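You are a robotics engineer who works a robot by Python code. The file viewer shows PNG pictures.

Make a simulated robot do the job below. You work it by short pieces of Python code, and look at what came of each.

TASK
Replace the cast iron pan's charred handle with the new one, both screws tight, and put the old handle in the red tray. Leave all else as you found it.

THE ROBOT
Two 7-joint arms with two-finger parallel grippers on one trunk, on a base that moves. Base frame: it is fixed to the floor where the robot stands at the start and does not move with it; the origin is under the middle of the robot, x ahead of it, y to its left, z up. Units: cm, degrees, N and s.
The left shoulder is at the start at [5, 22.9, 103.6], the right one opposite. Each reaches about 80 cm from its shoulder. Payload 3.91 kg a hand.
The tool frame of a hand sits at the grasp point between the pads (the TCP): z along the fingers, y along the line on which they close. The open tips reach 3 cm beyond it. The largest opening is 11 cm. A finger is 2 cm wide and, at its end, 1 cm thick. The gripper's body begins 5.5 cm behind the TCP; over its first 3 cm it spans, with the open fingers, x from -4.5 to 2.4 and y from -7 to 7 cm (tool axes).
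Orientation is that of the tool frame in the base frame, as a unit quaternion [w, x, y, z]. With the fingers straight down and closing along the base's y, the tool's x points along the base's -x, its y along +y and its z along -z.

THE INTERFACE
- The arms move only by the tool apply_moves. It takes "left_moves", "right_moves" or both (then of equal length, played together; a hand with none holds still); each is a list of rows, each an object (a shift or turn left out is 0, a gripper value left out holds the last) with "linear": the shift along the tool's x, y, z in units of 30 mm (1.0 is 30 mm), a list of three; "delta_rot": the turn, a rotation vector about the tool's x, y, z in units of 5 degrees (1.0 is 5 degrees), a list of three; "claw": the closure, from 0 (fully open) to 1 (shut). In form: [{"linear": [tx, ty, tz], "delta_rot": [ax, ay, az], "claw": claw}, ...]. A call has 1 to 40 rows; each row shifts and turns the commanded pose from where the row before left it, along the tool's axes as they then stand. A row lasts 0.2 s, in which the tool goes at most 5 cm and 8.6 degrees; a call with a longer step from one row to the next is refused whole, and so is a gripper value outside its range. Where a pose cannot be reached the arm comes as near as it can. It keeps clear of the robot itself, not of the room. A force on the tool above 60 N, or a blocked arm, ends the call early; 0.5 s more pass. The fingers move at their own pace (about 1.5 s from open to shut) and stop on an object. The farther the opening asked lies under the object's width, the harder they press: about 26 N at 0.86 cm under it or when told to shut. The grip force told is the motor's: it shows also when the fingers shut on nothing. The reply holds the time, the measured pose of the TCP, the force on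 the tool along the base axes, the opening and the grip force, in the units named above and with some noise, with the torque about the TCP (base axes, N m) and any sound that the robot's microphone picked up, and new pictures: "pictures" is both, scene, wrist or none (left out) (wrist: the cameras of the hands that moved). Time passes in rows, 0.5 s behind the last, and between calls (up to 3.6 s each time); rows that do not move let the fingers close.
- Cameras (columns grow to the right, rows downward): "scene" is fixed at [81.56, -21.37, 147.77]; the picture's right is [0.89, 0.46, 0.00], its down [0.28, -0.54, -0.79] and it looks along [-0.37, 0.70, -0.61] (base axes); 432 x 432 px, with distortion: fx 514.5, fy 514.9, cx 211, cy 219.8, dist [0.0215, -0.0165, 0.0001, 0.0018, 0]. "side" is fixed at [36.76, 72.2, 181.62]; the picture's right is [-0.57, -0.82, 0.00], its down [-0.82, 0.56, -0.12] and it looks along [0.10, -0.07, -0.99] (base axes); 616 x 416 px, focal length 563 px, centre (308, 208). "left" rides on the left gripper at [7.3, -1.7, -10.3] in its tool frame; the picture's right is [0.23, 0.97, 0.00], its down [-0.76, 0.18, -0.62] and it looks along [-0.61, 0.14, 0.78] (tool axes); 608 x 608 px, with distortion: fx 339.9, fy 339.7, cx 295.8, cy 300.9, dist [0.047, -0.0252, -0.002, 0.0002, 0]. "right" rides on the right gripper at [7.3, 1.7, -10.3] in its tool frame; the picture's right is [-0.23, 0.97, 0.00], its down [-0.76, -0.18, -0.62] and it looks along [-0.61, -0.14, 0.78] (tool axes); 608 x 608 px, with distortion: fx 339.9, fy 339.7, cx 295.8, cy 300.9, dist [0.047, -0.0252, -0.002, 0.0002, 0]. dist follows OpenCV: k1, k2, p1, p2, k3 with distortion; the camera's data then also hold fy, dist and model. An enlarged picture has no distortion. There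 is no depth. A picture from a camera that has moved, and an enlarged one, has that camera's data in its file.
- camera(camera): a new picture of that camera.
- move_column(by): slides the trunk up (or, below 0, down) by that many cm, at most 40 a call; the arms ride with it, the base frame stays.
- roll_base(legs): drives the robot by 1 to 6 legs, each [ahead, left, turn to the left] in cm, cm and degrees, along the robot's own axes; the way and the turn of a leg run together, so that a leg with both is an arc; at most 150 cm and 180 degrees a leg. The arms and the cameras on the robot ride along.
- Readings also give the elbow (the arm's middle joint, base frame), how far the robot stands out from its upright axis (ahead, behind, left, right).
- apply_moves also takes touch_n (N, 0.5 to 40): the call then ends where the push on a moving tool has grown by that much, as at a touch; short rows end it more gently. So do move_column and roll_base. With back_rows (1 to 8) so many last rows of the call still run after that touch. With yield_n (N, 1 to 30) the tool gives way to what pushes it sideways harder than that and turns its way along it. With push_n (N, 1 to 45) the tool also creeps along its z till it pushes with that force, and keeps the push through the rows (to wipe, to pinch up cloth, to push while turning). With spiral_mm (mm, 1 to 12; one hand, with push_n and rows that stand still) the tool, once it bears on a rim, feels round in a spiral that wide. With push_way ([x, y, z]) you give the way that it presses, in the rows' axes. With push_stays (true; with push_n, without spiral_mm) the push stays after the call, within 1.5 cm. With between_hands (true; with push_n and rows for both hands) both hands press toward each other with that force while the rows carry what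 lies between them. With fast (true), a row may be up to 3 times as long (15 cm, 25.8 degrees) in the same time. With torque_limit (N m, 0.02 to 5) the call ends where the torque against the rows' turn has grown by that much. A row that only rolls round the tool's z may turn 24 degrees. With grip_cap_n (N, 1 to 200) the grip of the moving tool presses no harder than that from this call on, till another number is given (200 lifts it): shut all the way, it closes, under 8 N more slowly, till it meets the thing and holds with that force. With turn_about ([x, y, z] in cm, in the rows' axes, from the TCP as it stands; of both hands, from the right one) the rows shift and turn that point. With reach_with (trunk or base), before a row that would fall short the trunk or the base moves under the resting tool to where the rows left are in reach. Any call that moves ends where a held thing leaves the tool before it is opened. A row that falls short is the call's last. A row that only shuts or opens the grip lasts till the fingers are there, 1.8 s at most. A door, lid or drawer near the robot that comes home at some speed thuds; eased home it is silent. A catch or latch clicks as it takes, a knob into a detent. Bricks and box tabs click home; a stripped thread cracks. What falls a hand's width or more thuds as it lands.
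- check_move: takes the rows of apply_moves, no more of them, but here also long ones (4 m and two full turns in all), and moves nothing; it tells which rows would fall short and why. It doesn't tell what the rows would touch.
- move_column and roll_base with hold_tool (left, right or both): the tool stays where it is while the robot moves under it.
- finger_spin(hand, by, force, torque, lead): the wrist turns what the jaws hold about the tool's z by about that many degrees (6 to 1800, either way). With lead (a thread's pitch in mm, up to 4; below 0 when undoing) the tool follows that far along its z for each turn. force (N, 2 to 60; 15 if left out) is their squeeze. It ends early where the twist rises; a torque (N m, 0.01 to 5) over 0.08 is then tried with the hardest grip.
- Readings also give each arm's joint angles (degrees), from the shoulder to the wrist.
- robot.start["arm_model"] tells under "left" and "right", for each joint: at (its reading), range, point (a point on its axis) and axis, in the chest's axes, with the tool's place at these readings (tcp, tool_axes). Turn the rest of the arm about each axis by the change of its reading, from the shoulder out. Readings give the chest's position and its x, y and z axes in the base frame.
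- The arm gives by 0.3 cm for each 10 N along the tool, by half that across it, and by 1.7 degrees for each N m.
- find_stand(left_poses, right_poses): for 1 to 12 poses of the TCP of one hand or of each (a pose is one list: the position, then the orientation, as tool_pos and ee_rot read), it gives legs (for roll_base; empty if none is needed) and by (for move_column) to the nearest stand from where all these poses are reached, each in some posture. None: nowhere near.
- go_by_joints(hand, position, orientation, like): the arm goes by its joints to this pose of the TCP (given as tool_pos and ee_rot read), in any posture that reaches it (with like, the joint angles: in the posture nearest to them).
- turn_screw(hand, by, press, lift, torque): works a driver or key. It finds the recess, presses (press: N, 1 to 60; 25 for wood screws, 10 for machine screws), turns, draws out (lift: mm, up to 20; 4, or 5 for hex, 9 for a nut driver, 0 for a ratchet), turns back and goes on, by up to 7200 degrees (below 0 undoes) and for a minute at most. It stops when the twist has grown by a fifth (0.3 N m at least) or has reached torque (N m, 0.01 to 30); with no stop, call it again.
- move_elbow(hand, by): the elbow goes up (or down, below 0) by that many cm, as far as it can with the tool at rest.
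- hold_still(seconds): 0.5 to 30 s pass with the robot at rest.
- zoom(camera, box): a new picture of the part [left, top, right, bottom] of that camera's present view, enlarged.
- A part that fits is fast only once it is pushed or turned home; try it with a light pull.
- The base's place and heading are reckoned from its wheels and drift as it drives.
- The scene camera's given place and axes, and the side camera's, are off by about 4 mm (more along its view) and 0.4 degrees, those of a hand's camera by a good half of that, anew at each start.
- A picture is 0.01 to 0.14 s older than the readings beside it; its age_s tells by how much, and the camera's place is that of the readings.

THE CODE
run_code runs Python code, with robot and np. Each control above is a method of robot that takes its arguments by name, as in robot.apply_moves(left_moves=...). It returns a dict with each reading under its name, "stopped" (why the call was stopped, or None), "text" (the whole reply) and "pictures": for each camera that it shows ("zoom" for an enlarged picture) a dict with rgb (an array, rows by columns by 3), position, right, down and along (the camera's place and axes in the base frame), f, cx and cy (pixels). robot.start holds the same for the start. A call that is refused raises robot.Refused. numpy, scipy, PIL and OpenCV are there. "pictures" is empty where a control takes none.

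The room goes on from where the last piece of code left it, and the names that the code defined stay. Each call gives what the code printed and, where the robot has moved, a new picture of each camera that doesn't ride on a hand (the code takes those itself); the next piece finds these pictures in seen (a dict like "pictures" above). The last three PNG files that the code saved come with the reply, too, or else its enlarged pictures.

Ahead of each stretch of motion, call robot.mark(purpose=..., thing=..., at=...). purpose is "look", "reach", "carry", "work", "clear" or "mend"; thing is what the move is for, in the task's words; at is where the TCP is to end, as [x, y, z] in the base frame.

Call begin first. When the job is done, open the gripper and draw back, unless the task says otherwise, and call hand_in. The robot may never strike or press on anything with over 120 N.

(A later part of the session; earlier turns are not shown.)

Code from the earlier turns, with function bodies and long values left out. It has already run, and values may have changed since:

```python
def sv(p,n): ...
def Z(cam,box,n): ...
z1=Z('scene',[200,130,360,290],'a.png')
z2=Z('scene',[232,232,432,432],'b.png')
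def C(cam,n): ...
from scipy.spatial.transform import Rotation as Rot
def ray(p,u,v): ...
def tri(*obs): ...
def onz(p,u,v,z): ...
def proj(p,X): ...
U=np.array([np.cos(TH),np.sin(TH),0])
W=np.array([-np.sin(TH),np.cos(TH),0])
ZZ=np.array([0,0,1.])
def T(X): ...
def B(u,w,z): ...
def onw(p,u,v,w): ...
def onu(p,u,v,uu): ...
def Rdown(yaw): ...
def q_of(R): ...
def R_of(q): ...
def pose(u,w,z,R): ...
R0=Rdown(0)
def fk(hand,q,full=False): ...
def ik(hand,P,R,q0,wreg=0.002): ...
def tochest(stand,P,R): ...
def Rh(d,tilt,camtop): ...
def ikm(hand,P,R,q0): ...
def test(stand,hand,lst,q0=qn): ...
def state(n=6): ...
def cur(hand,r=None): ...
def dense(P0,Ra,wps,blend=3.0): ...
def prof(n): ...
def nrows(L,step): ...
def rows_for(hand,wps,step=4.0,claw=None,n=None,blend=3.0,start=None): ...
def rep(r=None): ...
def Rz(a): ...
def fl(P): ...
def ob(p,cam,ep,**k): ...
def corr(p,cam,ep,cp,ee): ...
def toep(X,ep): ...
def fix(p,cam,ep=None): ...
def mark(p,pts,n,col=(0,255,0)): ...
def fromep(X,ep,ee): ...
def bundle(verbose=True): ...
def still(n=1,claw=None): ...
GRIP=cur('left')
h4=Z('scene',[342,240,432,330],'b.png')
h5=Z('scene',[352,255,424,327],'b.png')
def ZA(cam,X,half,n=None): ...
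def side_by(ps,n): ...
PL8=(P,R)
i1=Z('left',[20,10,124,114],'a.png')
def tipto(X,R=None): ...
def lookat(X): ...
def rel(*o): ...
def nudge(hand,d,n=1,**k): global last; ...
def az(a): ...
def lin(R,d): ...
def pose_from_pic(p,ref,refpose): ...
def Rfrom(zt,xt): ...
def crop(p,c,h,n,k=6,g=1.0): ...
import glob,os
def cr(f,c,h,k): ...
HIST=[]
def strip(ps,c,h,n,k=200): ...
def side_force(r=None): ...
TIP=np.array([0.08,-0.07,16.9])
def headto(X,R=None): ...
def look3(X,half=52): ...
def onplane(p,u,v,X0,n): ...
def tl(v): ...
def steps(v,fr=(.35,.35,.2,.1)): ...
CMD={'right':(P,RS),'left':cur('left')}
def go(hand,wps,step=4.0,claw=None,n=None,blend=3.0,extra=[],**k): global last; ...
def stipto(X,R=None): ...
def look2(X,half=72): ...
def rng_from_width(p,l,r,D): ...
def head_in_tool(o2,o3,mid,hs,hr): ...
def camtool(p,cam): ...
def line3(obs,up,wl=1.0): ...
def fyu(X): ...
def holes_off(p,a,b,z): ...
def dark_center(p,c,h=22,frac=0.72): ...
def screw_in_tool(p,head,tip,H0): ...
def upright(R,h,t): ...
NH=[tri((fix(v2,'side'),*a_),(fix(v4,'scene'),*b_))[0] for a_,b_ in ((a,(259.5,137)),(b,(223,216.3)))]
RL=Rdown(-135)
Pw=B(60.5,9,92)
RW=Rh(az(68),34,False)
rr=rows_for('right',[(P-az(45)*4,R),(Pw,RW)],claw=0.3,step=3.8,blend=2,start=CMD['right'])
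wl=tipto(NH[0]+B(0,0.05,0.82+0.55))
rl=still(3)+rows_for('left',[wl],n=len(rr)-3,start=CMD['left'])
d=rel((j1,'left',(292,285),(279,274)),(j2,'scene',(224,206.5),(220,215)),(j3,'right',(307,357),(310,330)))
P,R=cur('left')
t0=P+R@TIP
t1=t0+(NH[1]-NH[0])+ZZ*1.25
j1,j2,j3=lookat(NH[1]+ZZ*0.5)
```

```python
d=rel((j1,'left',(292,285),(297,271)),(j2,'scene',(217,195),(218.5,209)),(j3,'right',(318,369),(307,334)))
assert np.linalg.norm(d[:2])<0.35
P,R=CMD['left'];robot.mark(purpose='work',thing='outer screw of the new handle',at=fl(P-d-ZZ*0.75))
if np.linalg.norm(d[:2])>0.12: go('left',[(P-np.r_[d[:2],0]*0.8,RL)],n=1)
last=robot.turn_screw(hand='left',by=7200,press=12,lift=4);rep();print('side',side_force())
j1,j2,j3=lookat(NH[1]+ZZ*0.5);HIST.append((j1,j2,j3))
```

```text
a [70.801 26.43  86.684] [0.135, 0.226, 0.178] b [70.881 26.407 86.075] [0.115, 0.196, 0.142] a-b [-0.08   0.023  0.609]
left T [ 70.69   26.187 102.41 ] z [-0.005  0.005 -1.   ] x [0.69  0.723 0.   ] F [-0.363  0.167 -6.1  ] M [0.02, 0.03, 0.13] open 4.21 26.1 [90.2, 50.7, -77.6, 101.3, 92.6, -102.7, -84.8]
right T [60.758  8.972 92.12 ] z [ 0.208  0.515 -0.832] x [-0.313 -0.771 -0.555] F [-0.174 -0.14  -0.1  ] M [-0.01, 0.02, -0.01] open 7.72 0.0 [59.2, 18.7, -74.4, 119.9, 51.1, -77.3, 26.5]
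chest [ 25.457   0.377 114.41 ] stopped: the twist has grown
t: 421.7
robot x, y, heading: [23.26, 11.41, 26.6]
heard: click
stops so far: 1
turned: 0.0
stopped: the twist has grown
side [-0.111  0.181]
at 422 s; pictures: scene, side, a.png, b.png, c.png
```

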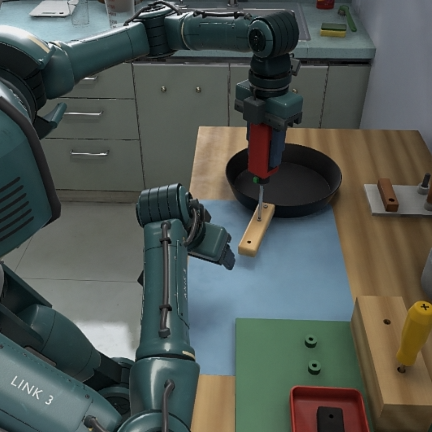

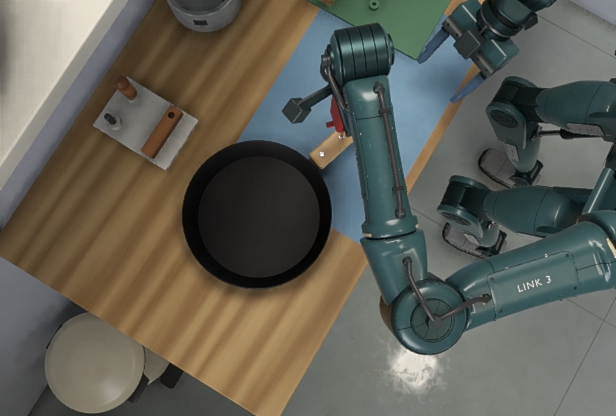

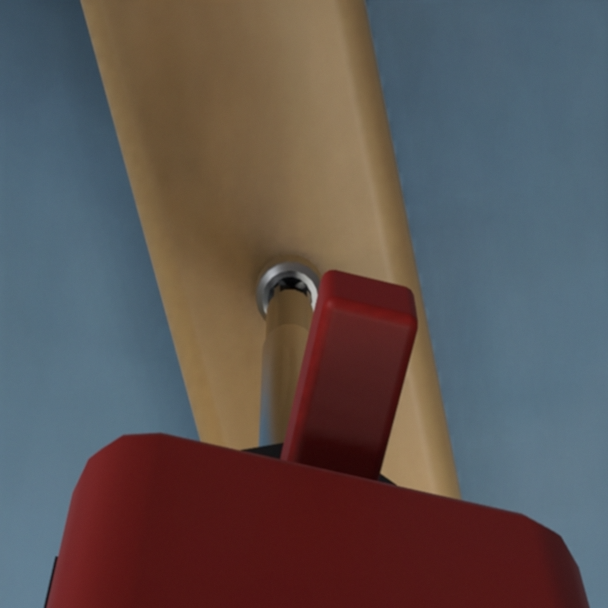

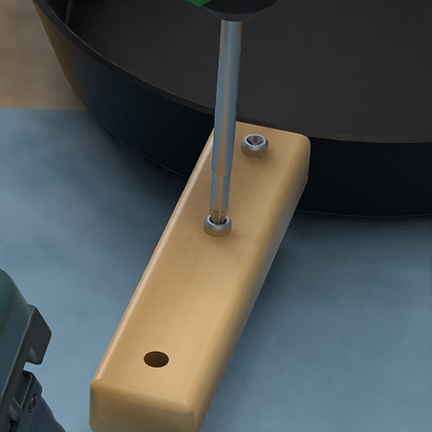

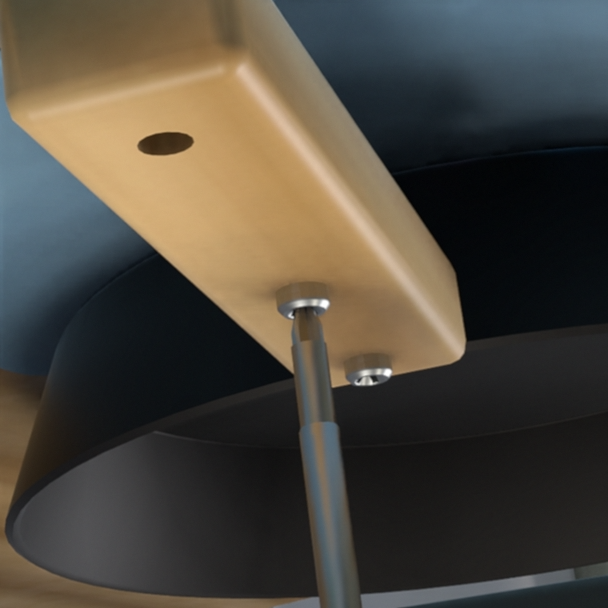

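```python
P,R=cur('left');CMD['left']=(P-ZZ*0.08,R);Pt=PL8[0]+ZZ*0.3
robot.mark(purpose='carry',thing='electric screwdriver back to its block',at=fl(GRIP[0]))
rows=rows_for('left',[(P+ZZ*1.6,R)],n=2,start=CMD['left'])+rows_for('left',[(Pt,PL8[1])],step=4.4,start=(P+ZZ*1.6,R))
print(len(rows),robot.check_move(left_moves=rows)['text'])
last=robot.apply_moves(left_moves=rows);rep()
e_r=ZA('right',(NH[0]+NH[1])/2,52,'a.png');e_s=ZA('scene',B(70.5,26,85.4),36,'b.png');e_d=ZA('side',B(70.5,26,85.4),35)
if not last['stopped']:
    last=robot.roll_base(legs=[[-0.1,0,-15]]);rep()
    e_l=Z('left',[245,100,349,204],'d.png');e_c=Z('scene',[352,255,424,327],'e.png');side_by([e_l,e_c],'c.png');side_by([e_r,e_s,e_d],'a.png');crop(e_r,(304,300),80,'b.png',4)
```

```text
23 every row is in reach
left T [ 86.383  15.435 106.87 ] z [ 0.008 -0.003 -1.   ] x [-0.966 -0.259 -0.007] F [ 0.16   0.587 -2.5  ] M [-0.03, -0.01, 0.01] open 4.21 26.1 [98.1, 10.8, -79.8, 42.2, 86.6, -103.2, 44.8]
right T [60.71  9.06 92.01] z [ 0.208  0.515 -0.832] x [-0.313 -0.771 -0.555] F [-1.174  0.32  -0.4  ] M [0.0, 0.0, -0.01] open 7.72 0.1 [59.4, 18.6, -74.1, 120.0, 51.5, -77.6, 26.6]
chest [ 25.58    0.309 114.09 ] stopped: None
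t: 426.8
left joints allow a turn about the tool's z of: [210.0, -120.0]
robot x, y, heading: [23.26, 11.41, 26.6]
stops so far: 1
left T [ 88.28   -1.573 106.87 ] z [ 0.009 -0.006 -1.   ] x [-1.     0.008 -0.009] F [-0.035 -0.314 -3.4  ] M [0.0, 0.0, -0.01] open 4.21 25.6 [98.1, 10.7, -79.9, 41.9, 86.6, -103.2, 44.6]
right T [61.539 -0.721 92.17 ] z [ 0.336  0.444 -0.831] x [-0.506 -0.659 -0.557] F [ 0.245 -0.663 -0.3  ] M [0.0, 0.0, 0.02] open 7.72 0.1 [59.4, 18.6, -74.1, 120.0, 51.5, -77.6, 26.6]
chest [ 25.407   0.246 114.24 ] stopped: None
t: 428.2
robot x, y, heading: [23.13, 10.88, 11.0]
stops so far: 1
at 428 s; pictures: scene, side, c.png, a.png, b.png
```

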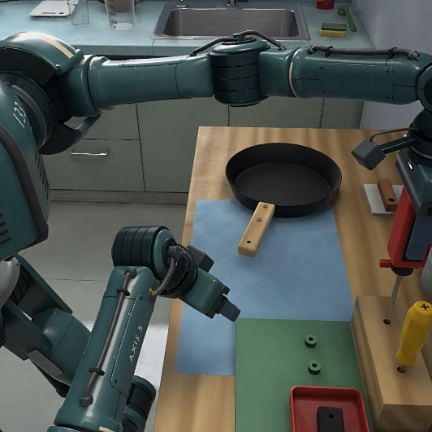

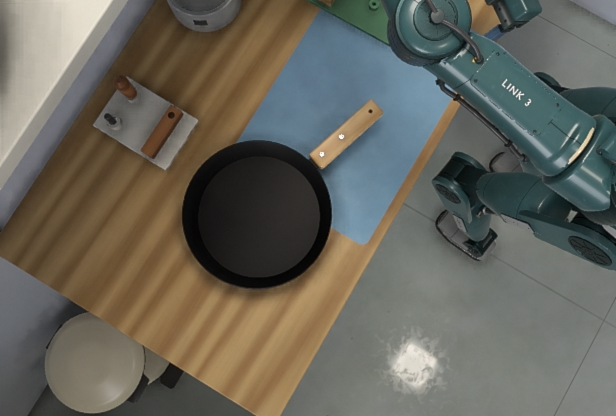

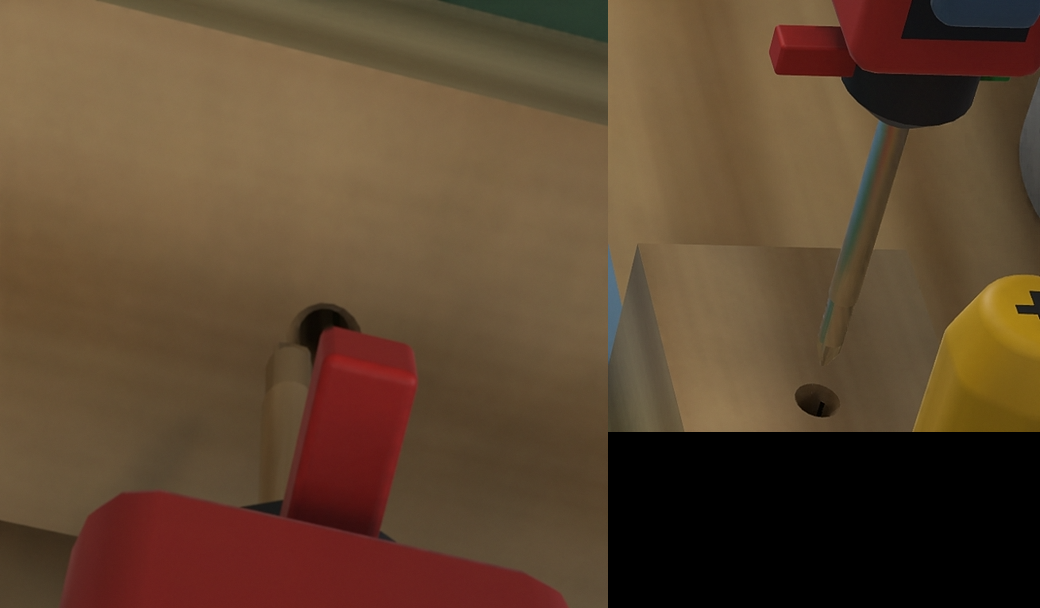

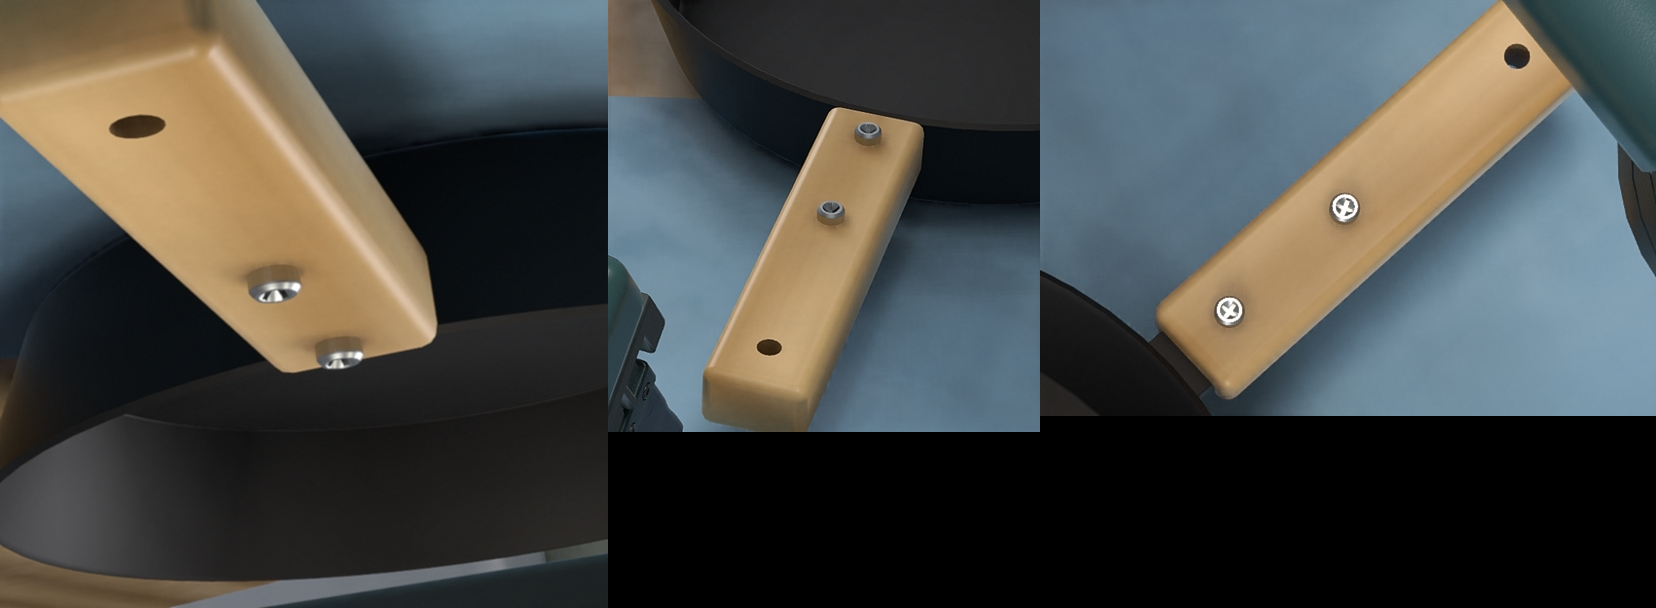

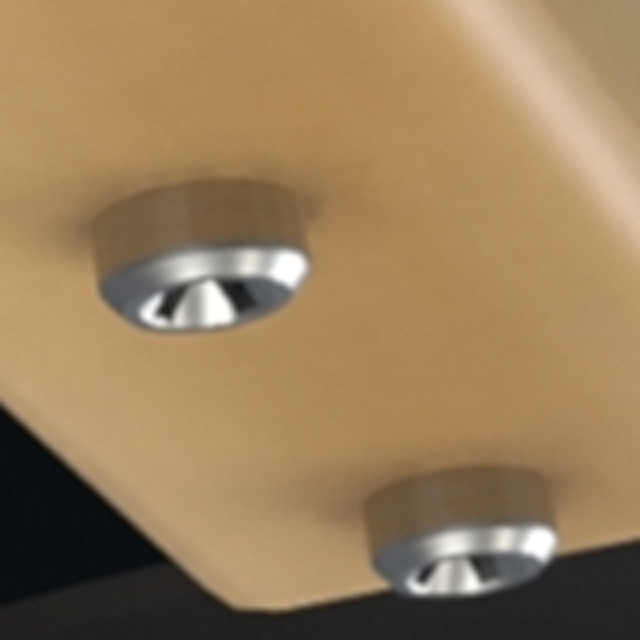

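```python
d=rel((e_l,'left',(291,342),(326,340)),(e_c,'scene',(215,366),(209.5,400.5)))
P,R=cur('left');CMD['left']=(P,R);hole=P+R@TIP-d;Rf=Rot.from_rotvec(-W*np.radians(0.25)).as_matrix()@R0
assert np.linalg.norm(d[:2])<1.0 and 1<d[2]<3
Ph=tipto(hole,Rf)[0];print(T(Ph))
robot.mark(purpose='carry',thing='electric screwdriver back to its block',at=fl(np.r_[Ph[:2],98.3]))
go('left',[(Ph+ZZ*1.0,Rf),(np.r_[Ph[:2],98.2],Rf)],step=0.5,blend=0.4,touch_n=4)
e_c=Z('scene',[342,240,432,330],'a.png');side_by([h4,e_c],'a.png')
```

```text
a [88.43  -1.446 89.63 ] [0.009, 0.009] b [88.839 -0.866 87.69 ] [0.021, 0.021] a-b [-0.409 -0.58   1.94 ]
[ 88.765  -1.095 104.931]
left at [ 88.82   -1.139 103.71 ] off [0. 0. 0.] rot off [0. 0. 0.] F [ 0.879  0.476 -2.3  ] M [ 0.038 -0.061 -0.02 ] open 4.21 26.0 stop stopped in row 10 (left hand): the force on the tool changed by as much as was asked; the commanded pose now lies on the row's line, as far along as the tool got [] 430.6
at 431 s; pictures: scene, side, a.png
```

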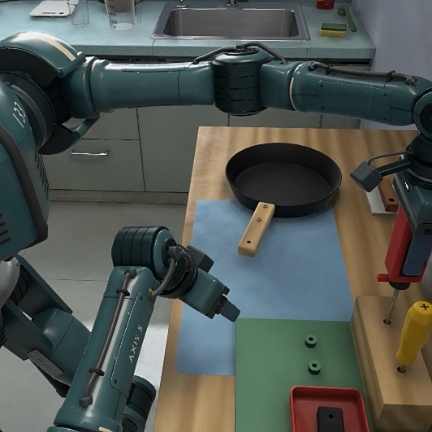

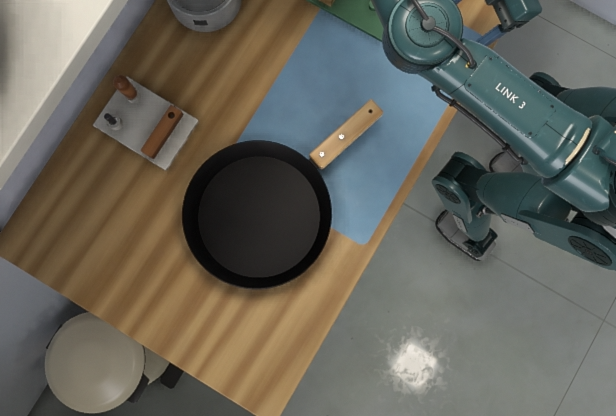

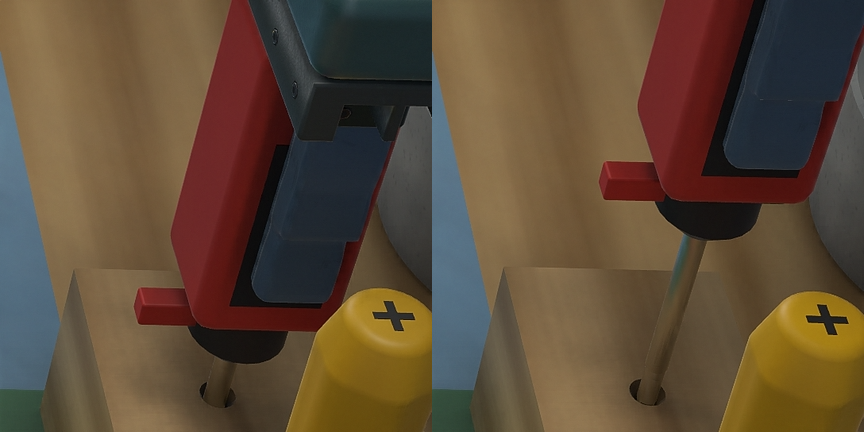

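```python
e_l=Z('left',[245,100,349,204],'a.png');e_c2=Z('scene',[352,255,424,327],'e.png');side_by([h5,e_c2],'b.png')
e_c3=Z('scene',[232,232,432,432],'e.png');side_by([z2,e_c3],'c.png');sv(e_l,'a.png');os.remove('e.png');print(side_force());rep()
```

```text
[0.361 0.222]
left T [ 88.82   -1.139 103.71 ] z [ 0.008  0.007 -1.   ] x [-1.     0.002 -0.008] F [ 0.879  0.476 -2.3  ] M [0.06, -0.04, -0.02] open 4.21 26.0 [95.0, 11.6, -80.0, 43.5, 84.9, -101.0, 45.3]
right T [61.518 -0.767 92.18 ] z [ 0.339  0.441 -0.831] x [-0.507 -0.659 -0.556] F [0.278 1.083 0.4  ] M [-0.01, -0.04, 0.0] open 7.72 0.1 [59.4, 18.6, -74.1, 120.0, 51.5, -77.6, 26.6]
chest [ 25.381   0.213 114.24 ] stopped: stopped in row 10 (left hand): the force on the tool changed by as much as was asked; the commanded pose now lies on the row's line, as far along as the tool got
t: 430.6
left joints allow a turn about the tool's z of: [210.0, -120.0]
robot x, y, heading: [23.14, 10.88, 11.0]
stops so far: 1
stopped in row 10 (left hand): the force on the tool changed by as much as was asked; the commanded pose now lies on the row's line, as far along as the tool got
at 431 s; pictures: b.png, c.png, a.png
```

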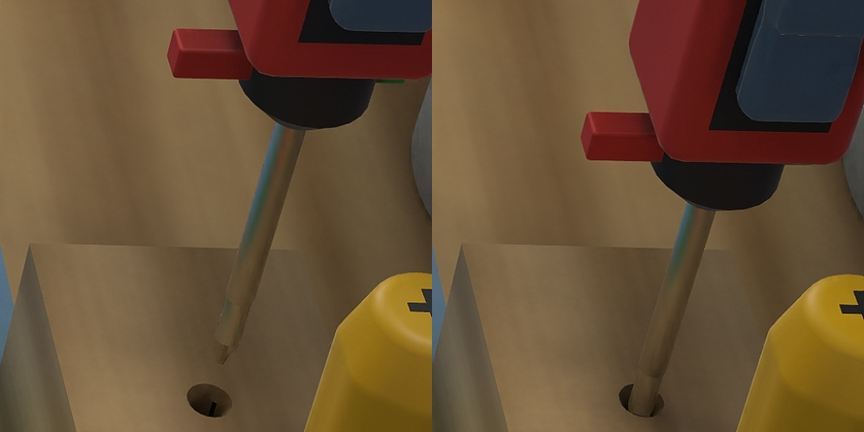

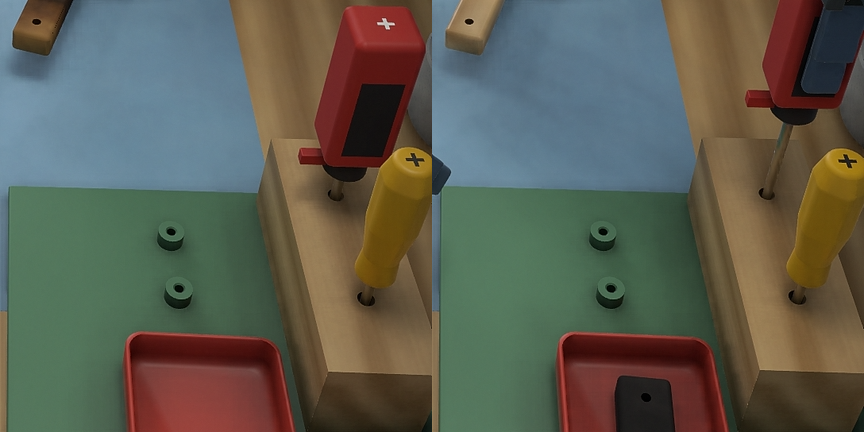

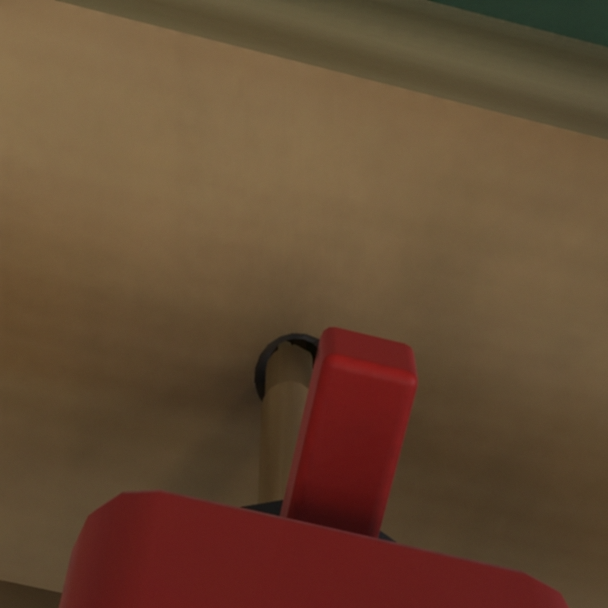

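```python
P,R=cur('left');dz=P[2]-98.3
rows=[lin(R,U*0.05+W*0.03-ZZ*0.15)]+[lin(R,-ZZ*(dz-0.15)*f) for f in np.diff(np.r_[0,prof(13)])]
last=robot.apply_moves(left_moves=rows,touch_n=7);rep();print(side_force())
e_c=Z('scene',[342,240,432,330],'a.png');side_by([h4,e_c],'a.png')
```

```text
left T [ 88.771  -1.15  103.8  ] z [ 0.006  0.007 -1.   ] x [-1.     0.004 -0.006] F [ 0.314 -0.035 -2.   ] M [-0.01, 0.01, 0.0] open 4.21 26.2 [94.9, 11.6, -79.8, 43.3, 84.6, -101.1, 45.1]
right T [61.527 -0.771 92.18 ] z [ 0.339  0.441 -0.831] x [-0.507 -0.659 -0.556] F [ 0.496 -0.118 -0.1  ] M [0.02, 0.01, -0.01] open 7.72 0.0 [59.4, 18.6, -74.1, 120.0, 51.5, -77.7, 26.6]
chest [ 25.39    0.209 114.24 ] stopped: stopped in row 4 (left hand): the force on the tool changed by as much as was asked; the commanded pose now lies on the row's line, as far along as the tool got
t: 431.9
left joints allow a turn about the tool's z of: [210.0, -130.0]
robot x, y, heading: [23.13, 10.87, 11.0]
stops so far: 1
stopped in row 4 (left hand): the force on the tool changed by as much as was asked; the commanded pose now lies on the row's line, as far along as the tool got
[-0.078 -0.029]
at 432 s; pictures: scene, side, a.png
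```

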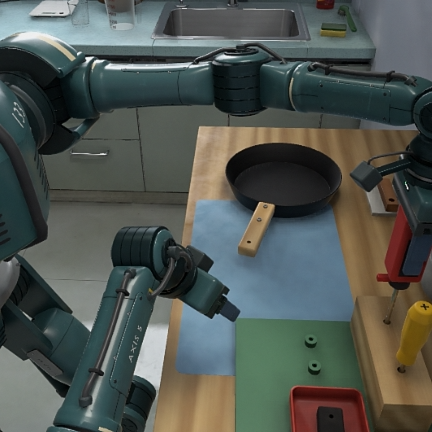

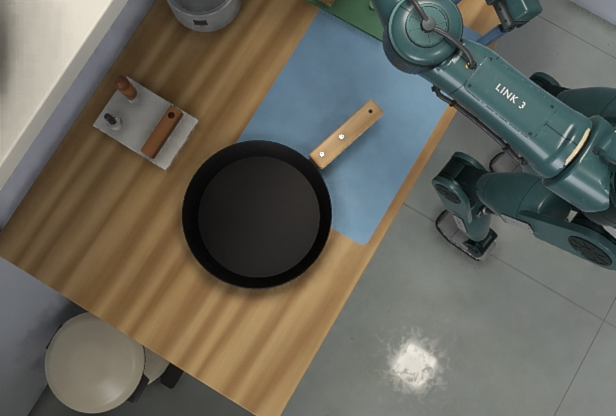

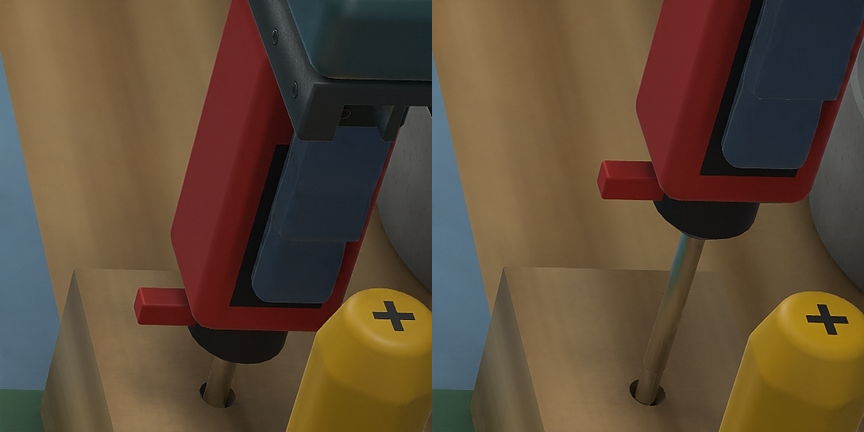

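```python
e_l=Z('left',[245,100,349,204],'d.png');e_c2=Z('scene',[352,275,424,347],'d.png')
crop(e_l,(292,370),60,'a.png',6,.5);crop(e_c2,(212,275),45,'b.png',8,.5);crop(i1,(283,308),70,'c.png',5,.45)
```

```text
at 432 s; pictures: a.png, b.png, c.png
```

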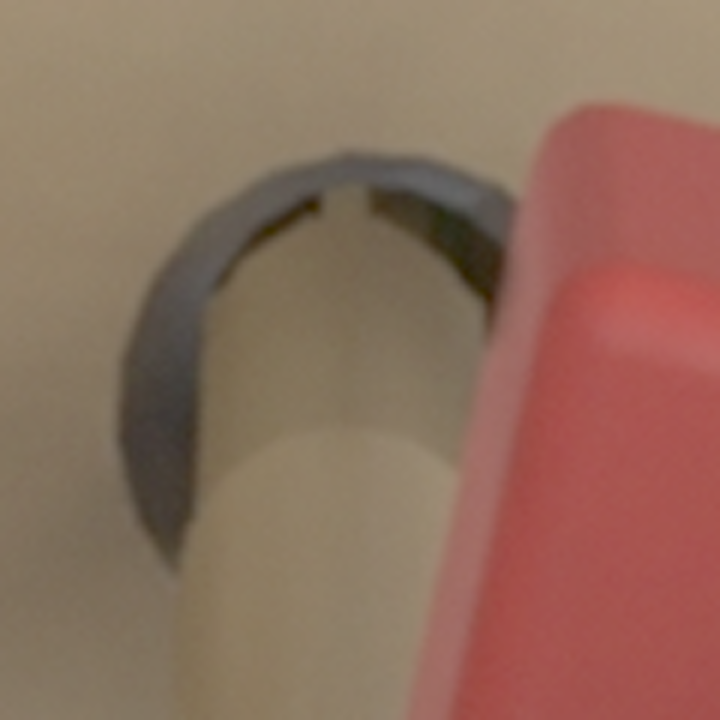

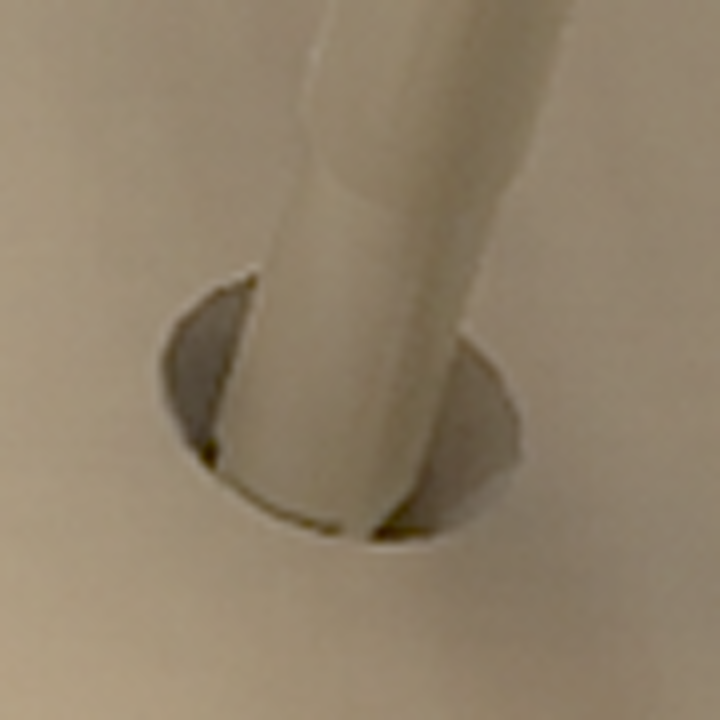

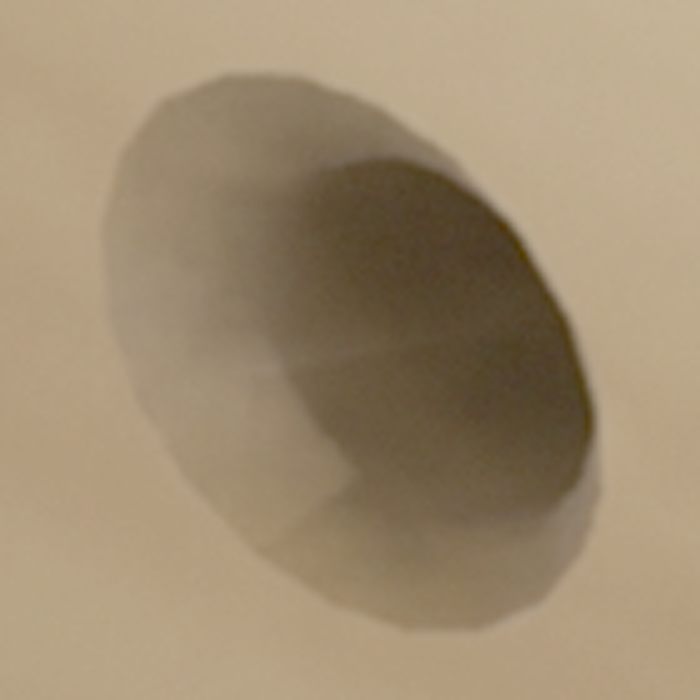

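```python
P,R=cur('left');dz=P[2]-98.3+0.15
robot.mark(purpose='mend',thing='electric screwdriver back to its block',at=fl(np.r_[P[:2],98.3]))
rows=[lin(R,U*0.03+W*0.04+ZZ*0.15),lin(R,U*0.04+W*0.05)]+[lin(R,-ZZ*dz*f) for f in np.diff(np.r_[0,prof(14)])]
last=robot.apply_moves(left_moves=rows,touch_n=7);rep();print(side_force())
e_c=Z('scene',[342,240,432,330],'a.png');side_by([h4,e_c],'a.png');e_l=Z('left',[245,100,349,204],'d.png');crop(e_l,(292,370),60,'b.png',6,.5)
```

```text
left T [88.796 -0.93  98.29 ] z [ 0.002 -0.    -1.   ] x [-1.     0.002 -0.002] F [ 0.469 -0.656  1.3  ] M [-0.09, 0.06, -0.03] open 4.21 26.0 [89.3, 13.2, -79.8, 46.0, 82.3, -96.6, 45.9]
right T [61.509 -0.762 92.2  ] z [ 0.337  0.445 -0.83 ] x [-0.504 -0.66  -0.558] F [ 0.958 -0.551  0.7  ] M [-0.01, -0.02, -0.02] open 7.72 0.0 [59.4, 18.6, -74.1, 120.0, 51.5, -77.6, 26.6]
chest [ 25.406   0.29  114.07 ] stopped: None
t: 435.4
left joints allow a turn about the tool's z of: [210.0, -120.0]
robot x, y, heading: [23.14, 10.88, 11.0]
stops so far: 1
[-0.542 -0.333]
at 435 s; pictures: scene, side, a.png, d.png, b.png
```

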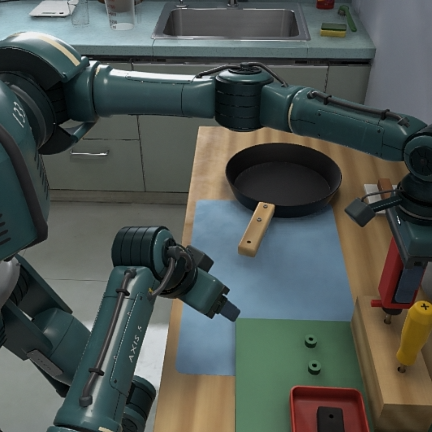

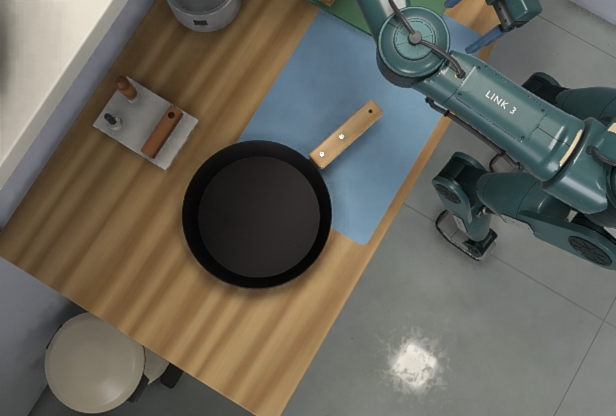

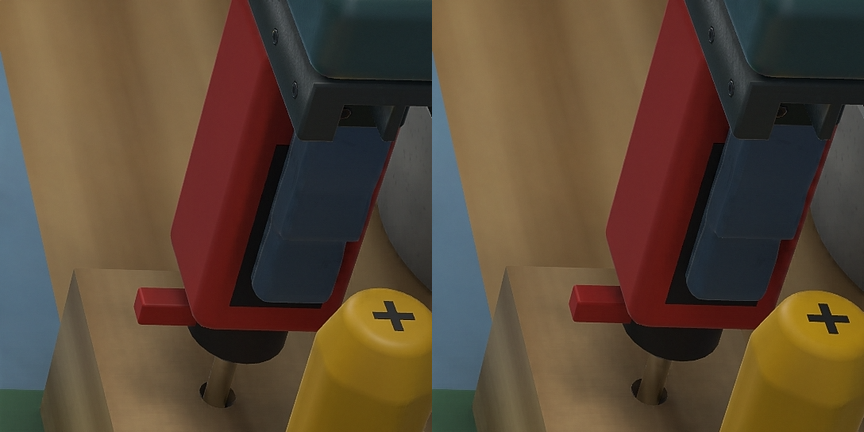

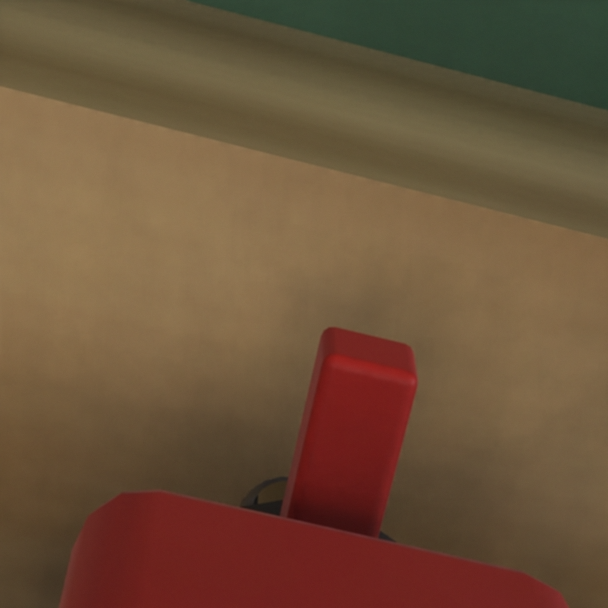

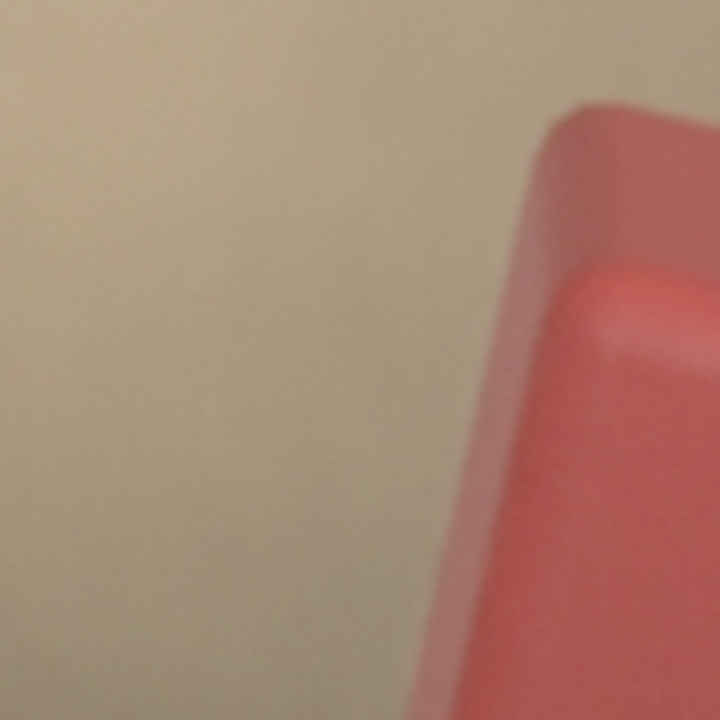

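```python
P,R=cur('left');CMD['left']=(P,R);CMD['right']=cur('right');Pe=B(76,7,111)
robot.mark(purpose='clear',thing='electric screwdriver',at=fl(Pe))
rl=still(1,0.38)+rows_for('left',[(P+ZZ*11.5,R),(Pe,R)],step=2.8,blend=1.2,start=CMD['left'])
for r in rl[-4:]: r['claw']=0.0
Pr,Rr=CMD['right'];rr=rows_for('right',[(B(57,-18,98),Rr)],n=len(rl),claw=0.0,start=CMD['right'])
print(robot.check_move(left_moves=rl,right_moves=rr)['text'])
last=robot.apply_moves(left_moves=rl,right_moves=rr);rep()
f_l=C('left','a.png');f_c=Z('scene',[232,232,432,432],'d.png');f_p=Z('scene',[200,130,360,290],'d.png');f_r=C('right','c.png');side_by([z2,f_c,z1,f_p],'b.png');sv(f_l,'a.png')
```

```text
every row is in reach
left T [ 76.291   7.133 110.81 ] z [ 0.     0.002 -1.   ] x [-1.     0.002 -0.   ] F [-0.481 -0.329  0.9  ] M [0.03, -0.02, -0.01] open 10.95 0.0 [108.8, 39.1, -88.3, 90.8, 105.0, -103.2, 67.2]
right T [ 57.099 -17.985  98.05 ] z [ 0.337  0.445 -0.83 ] x [-0.504 -0.66  -0.558] F [-0.894 -0.029  0.   ] M [-0.01, -0.01, -0.01] open 11.0 0.1 [59.1, 55.4, -57.0, 137.3, 77.6, -73.5, 9.7]
chest [ 25.419   0.295 114.06 ] stopped: None
t: 438.9
left joints allow a turn about the tool's z of: [240.0, -110.0]
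right joints allow a turn about the tool's z of: [170.0, -180.0]
robot x, y, heading: [23.14, 10.88, 11.0]
stops so far: 1
at 439 s; pictures: scene, side, c.png, b.png, a.png
```

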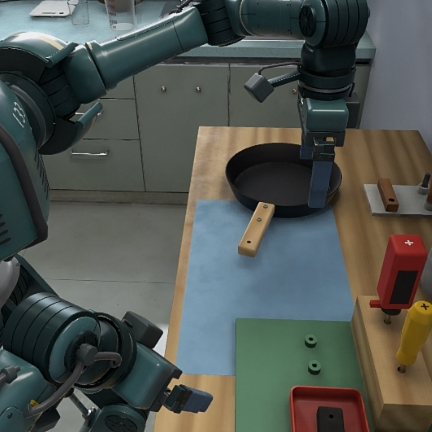

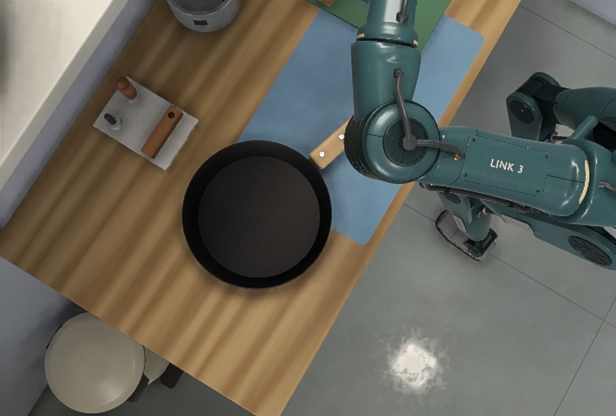

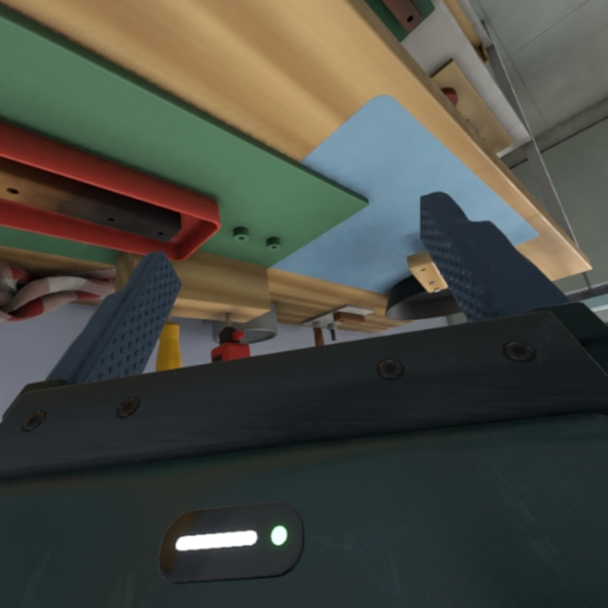

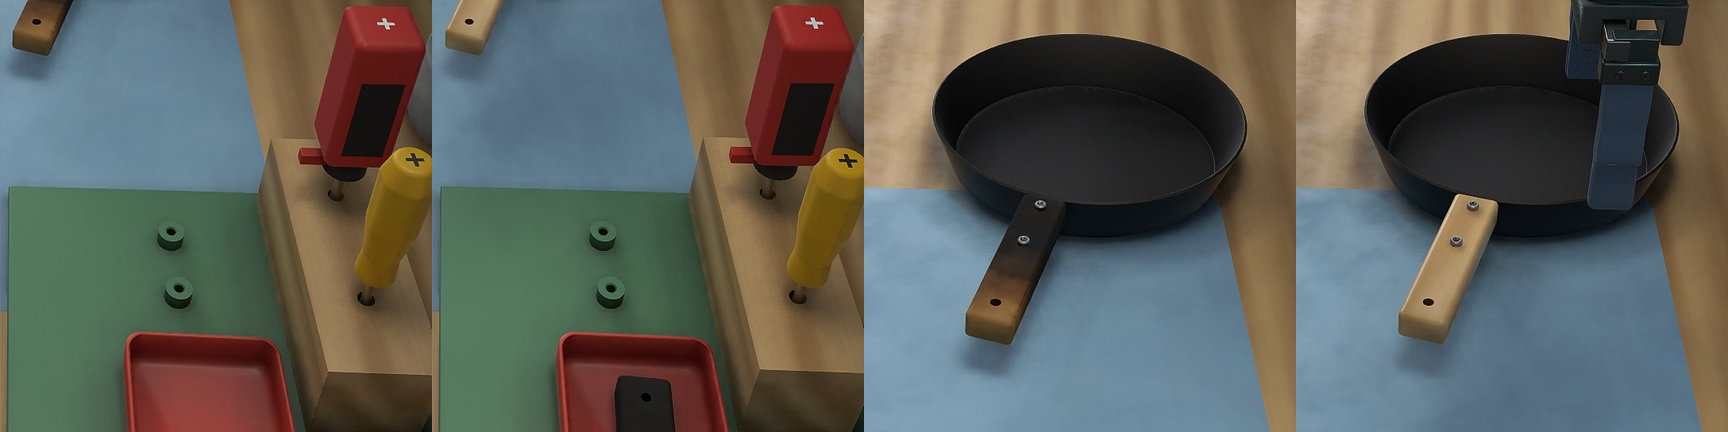

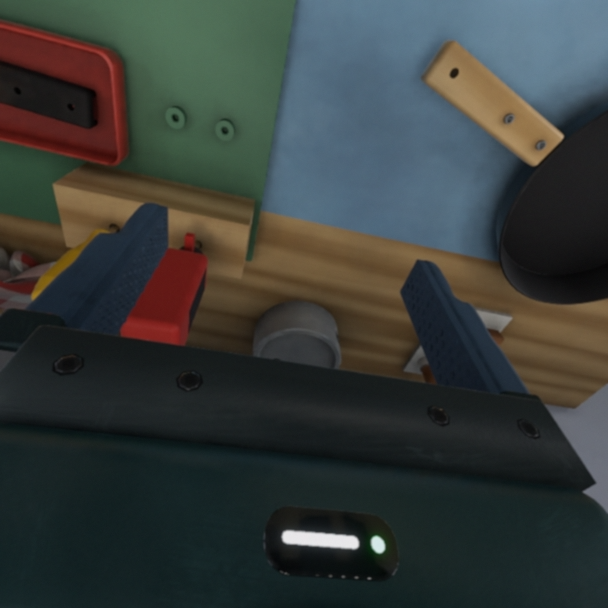

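Request:
hand_in()

```text
Handed in.
```

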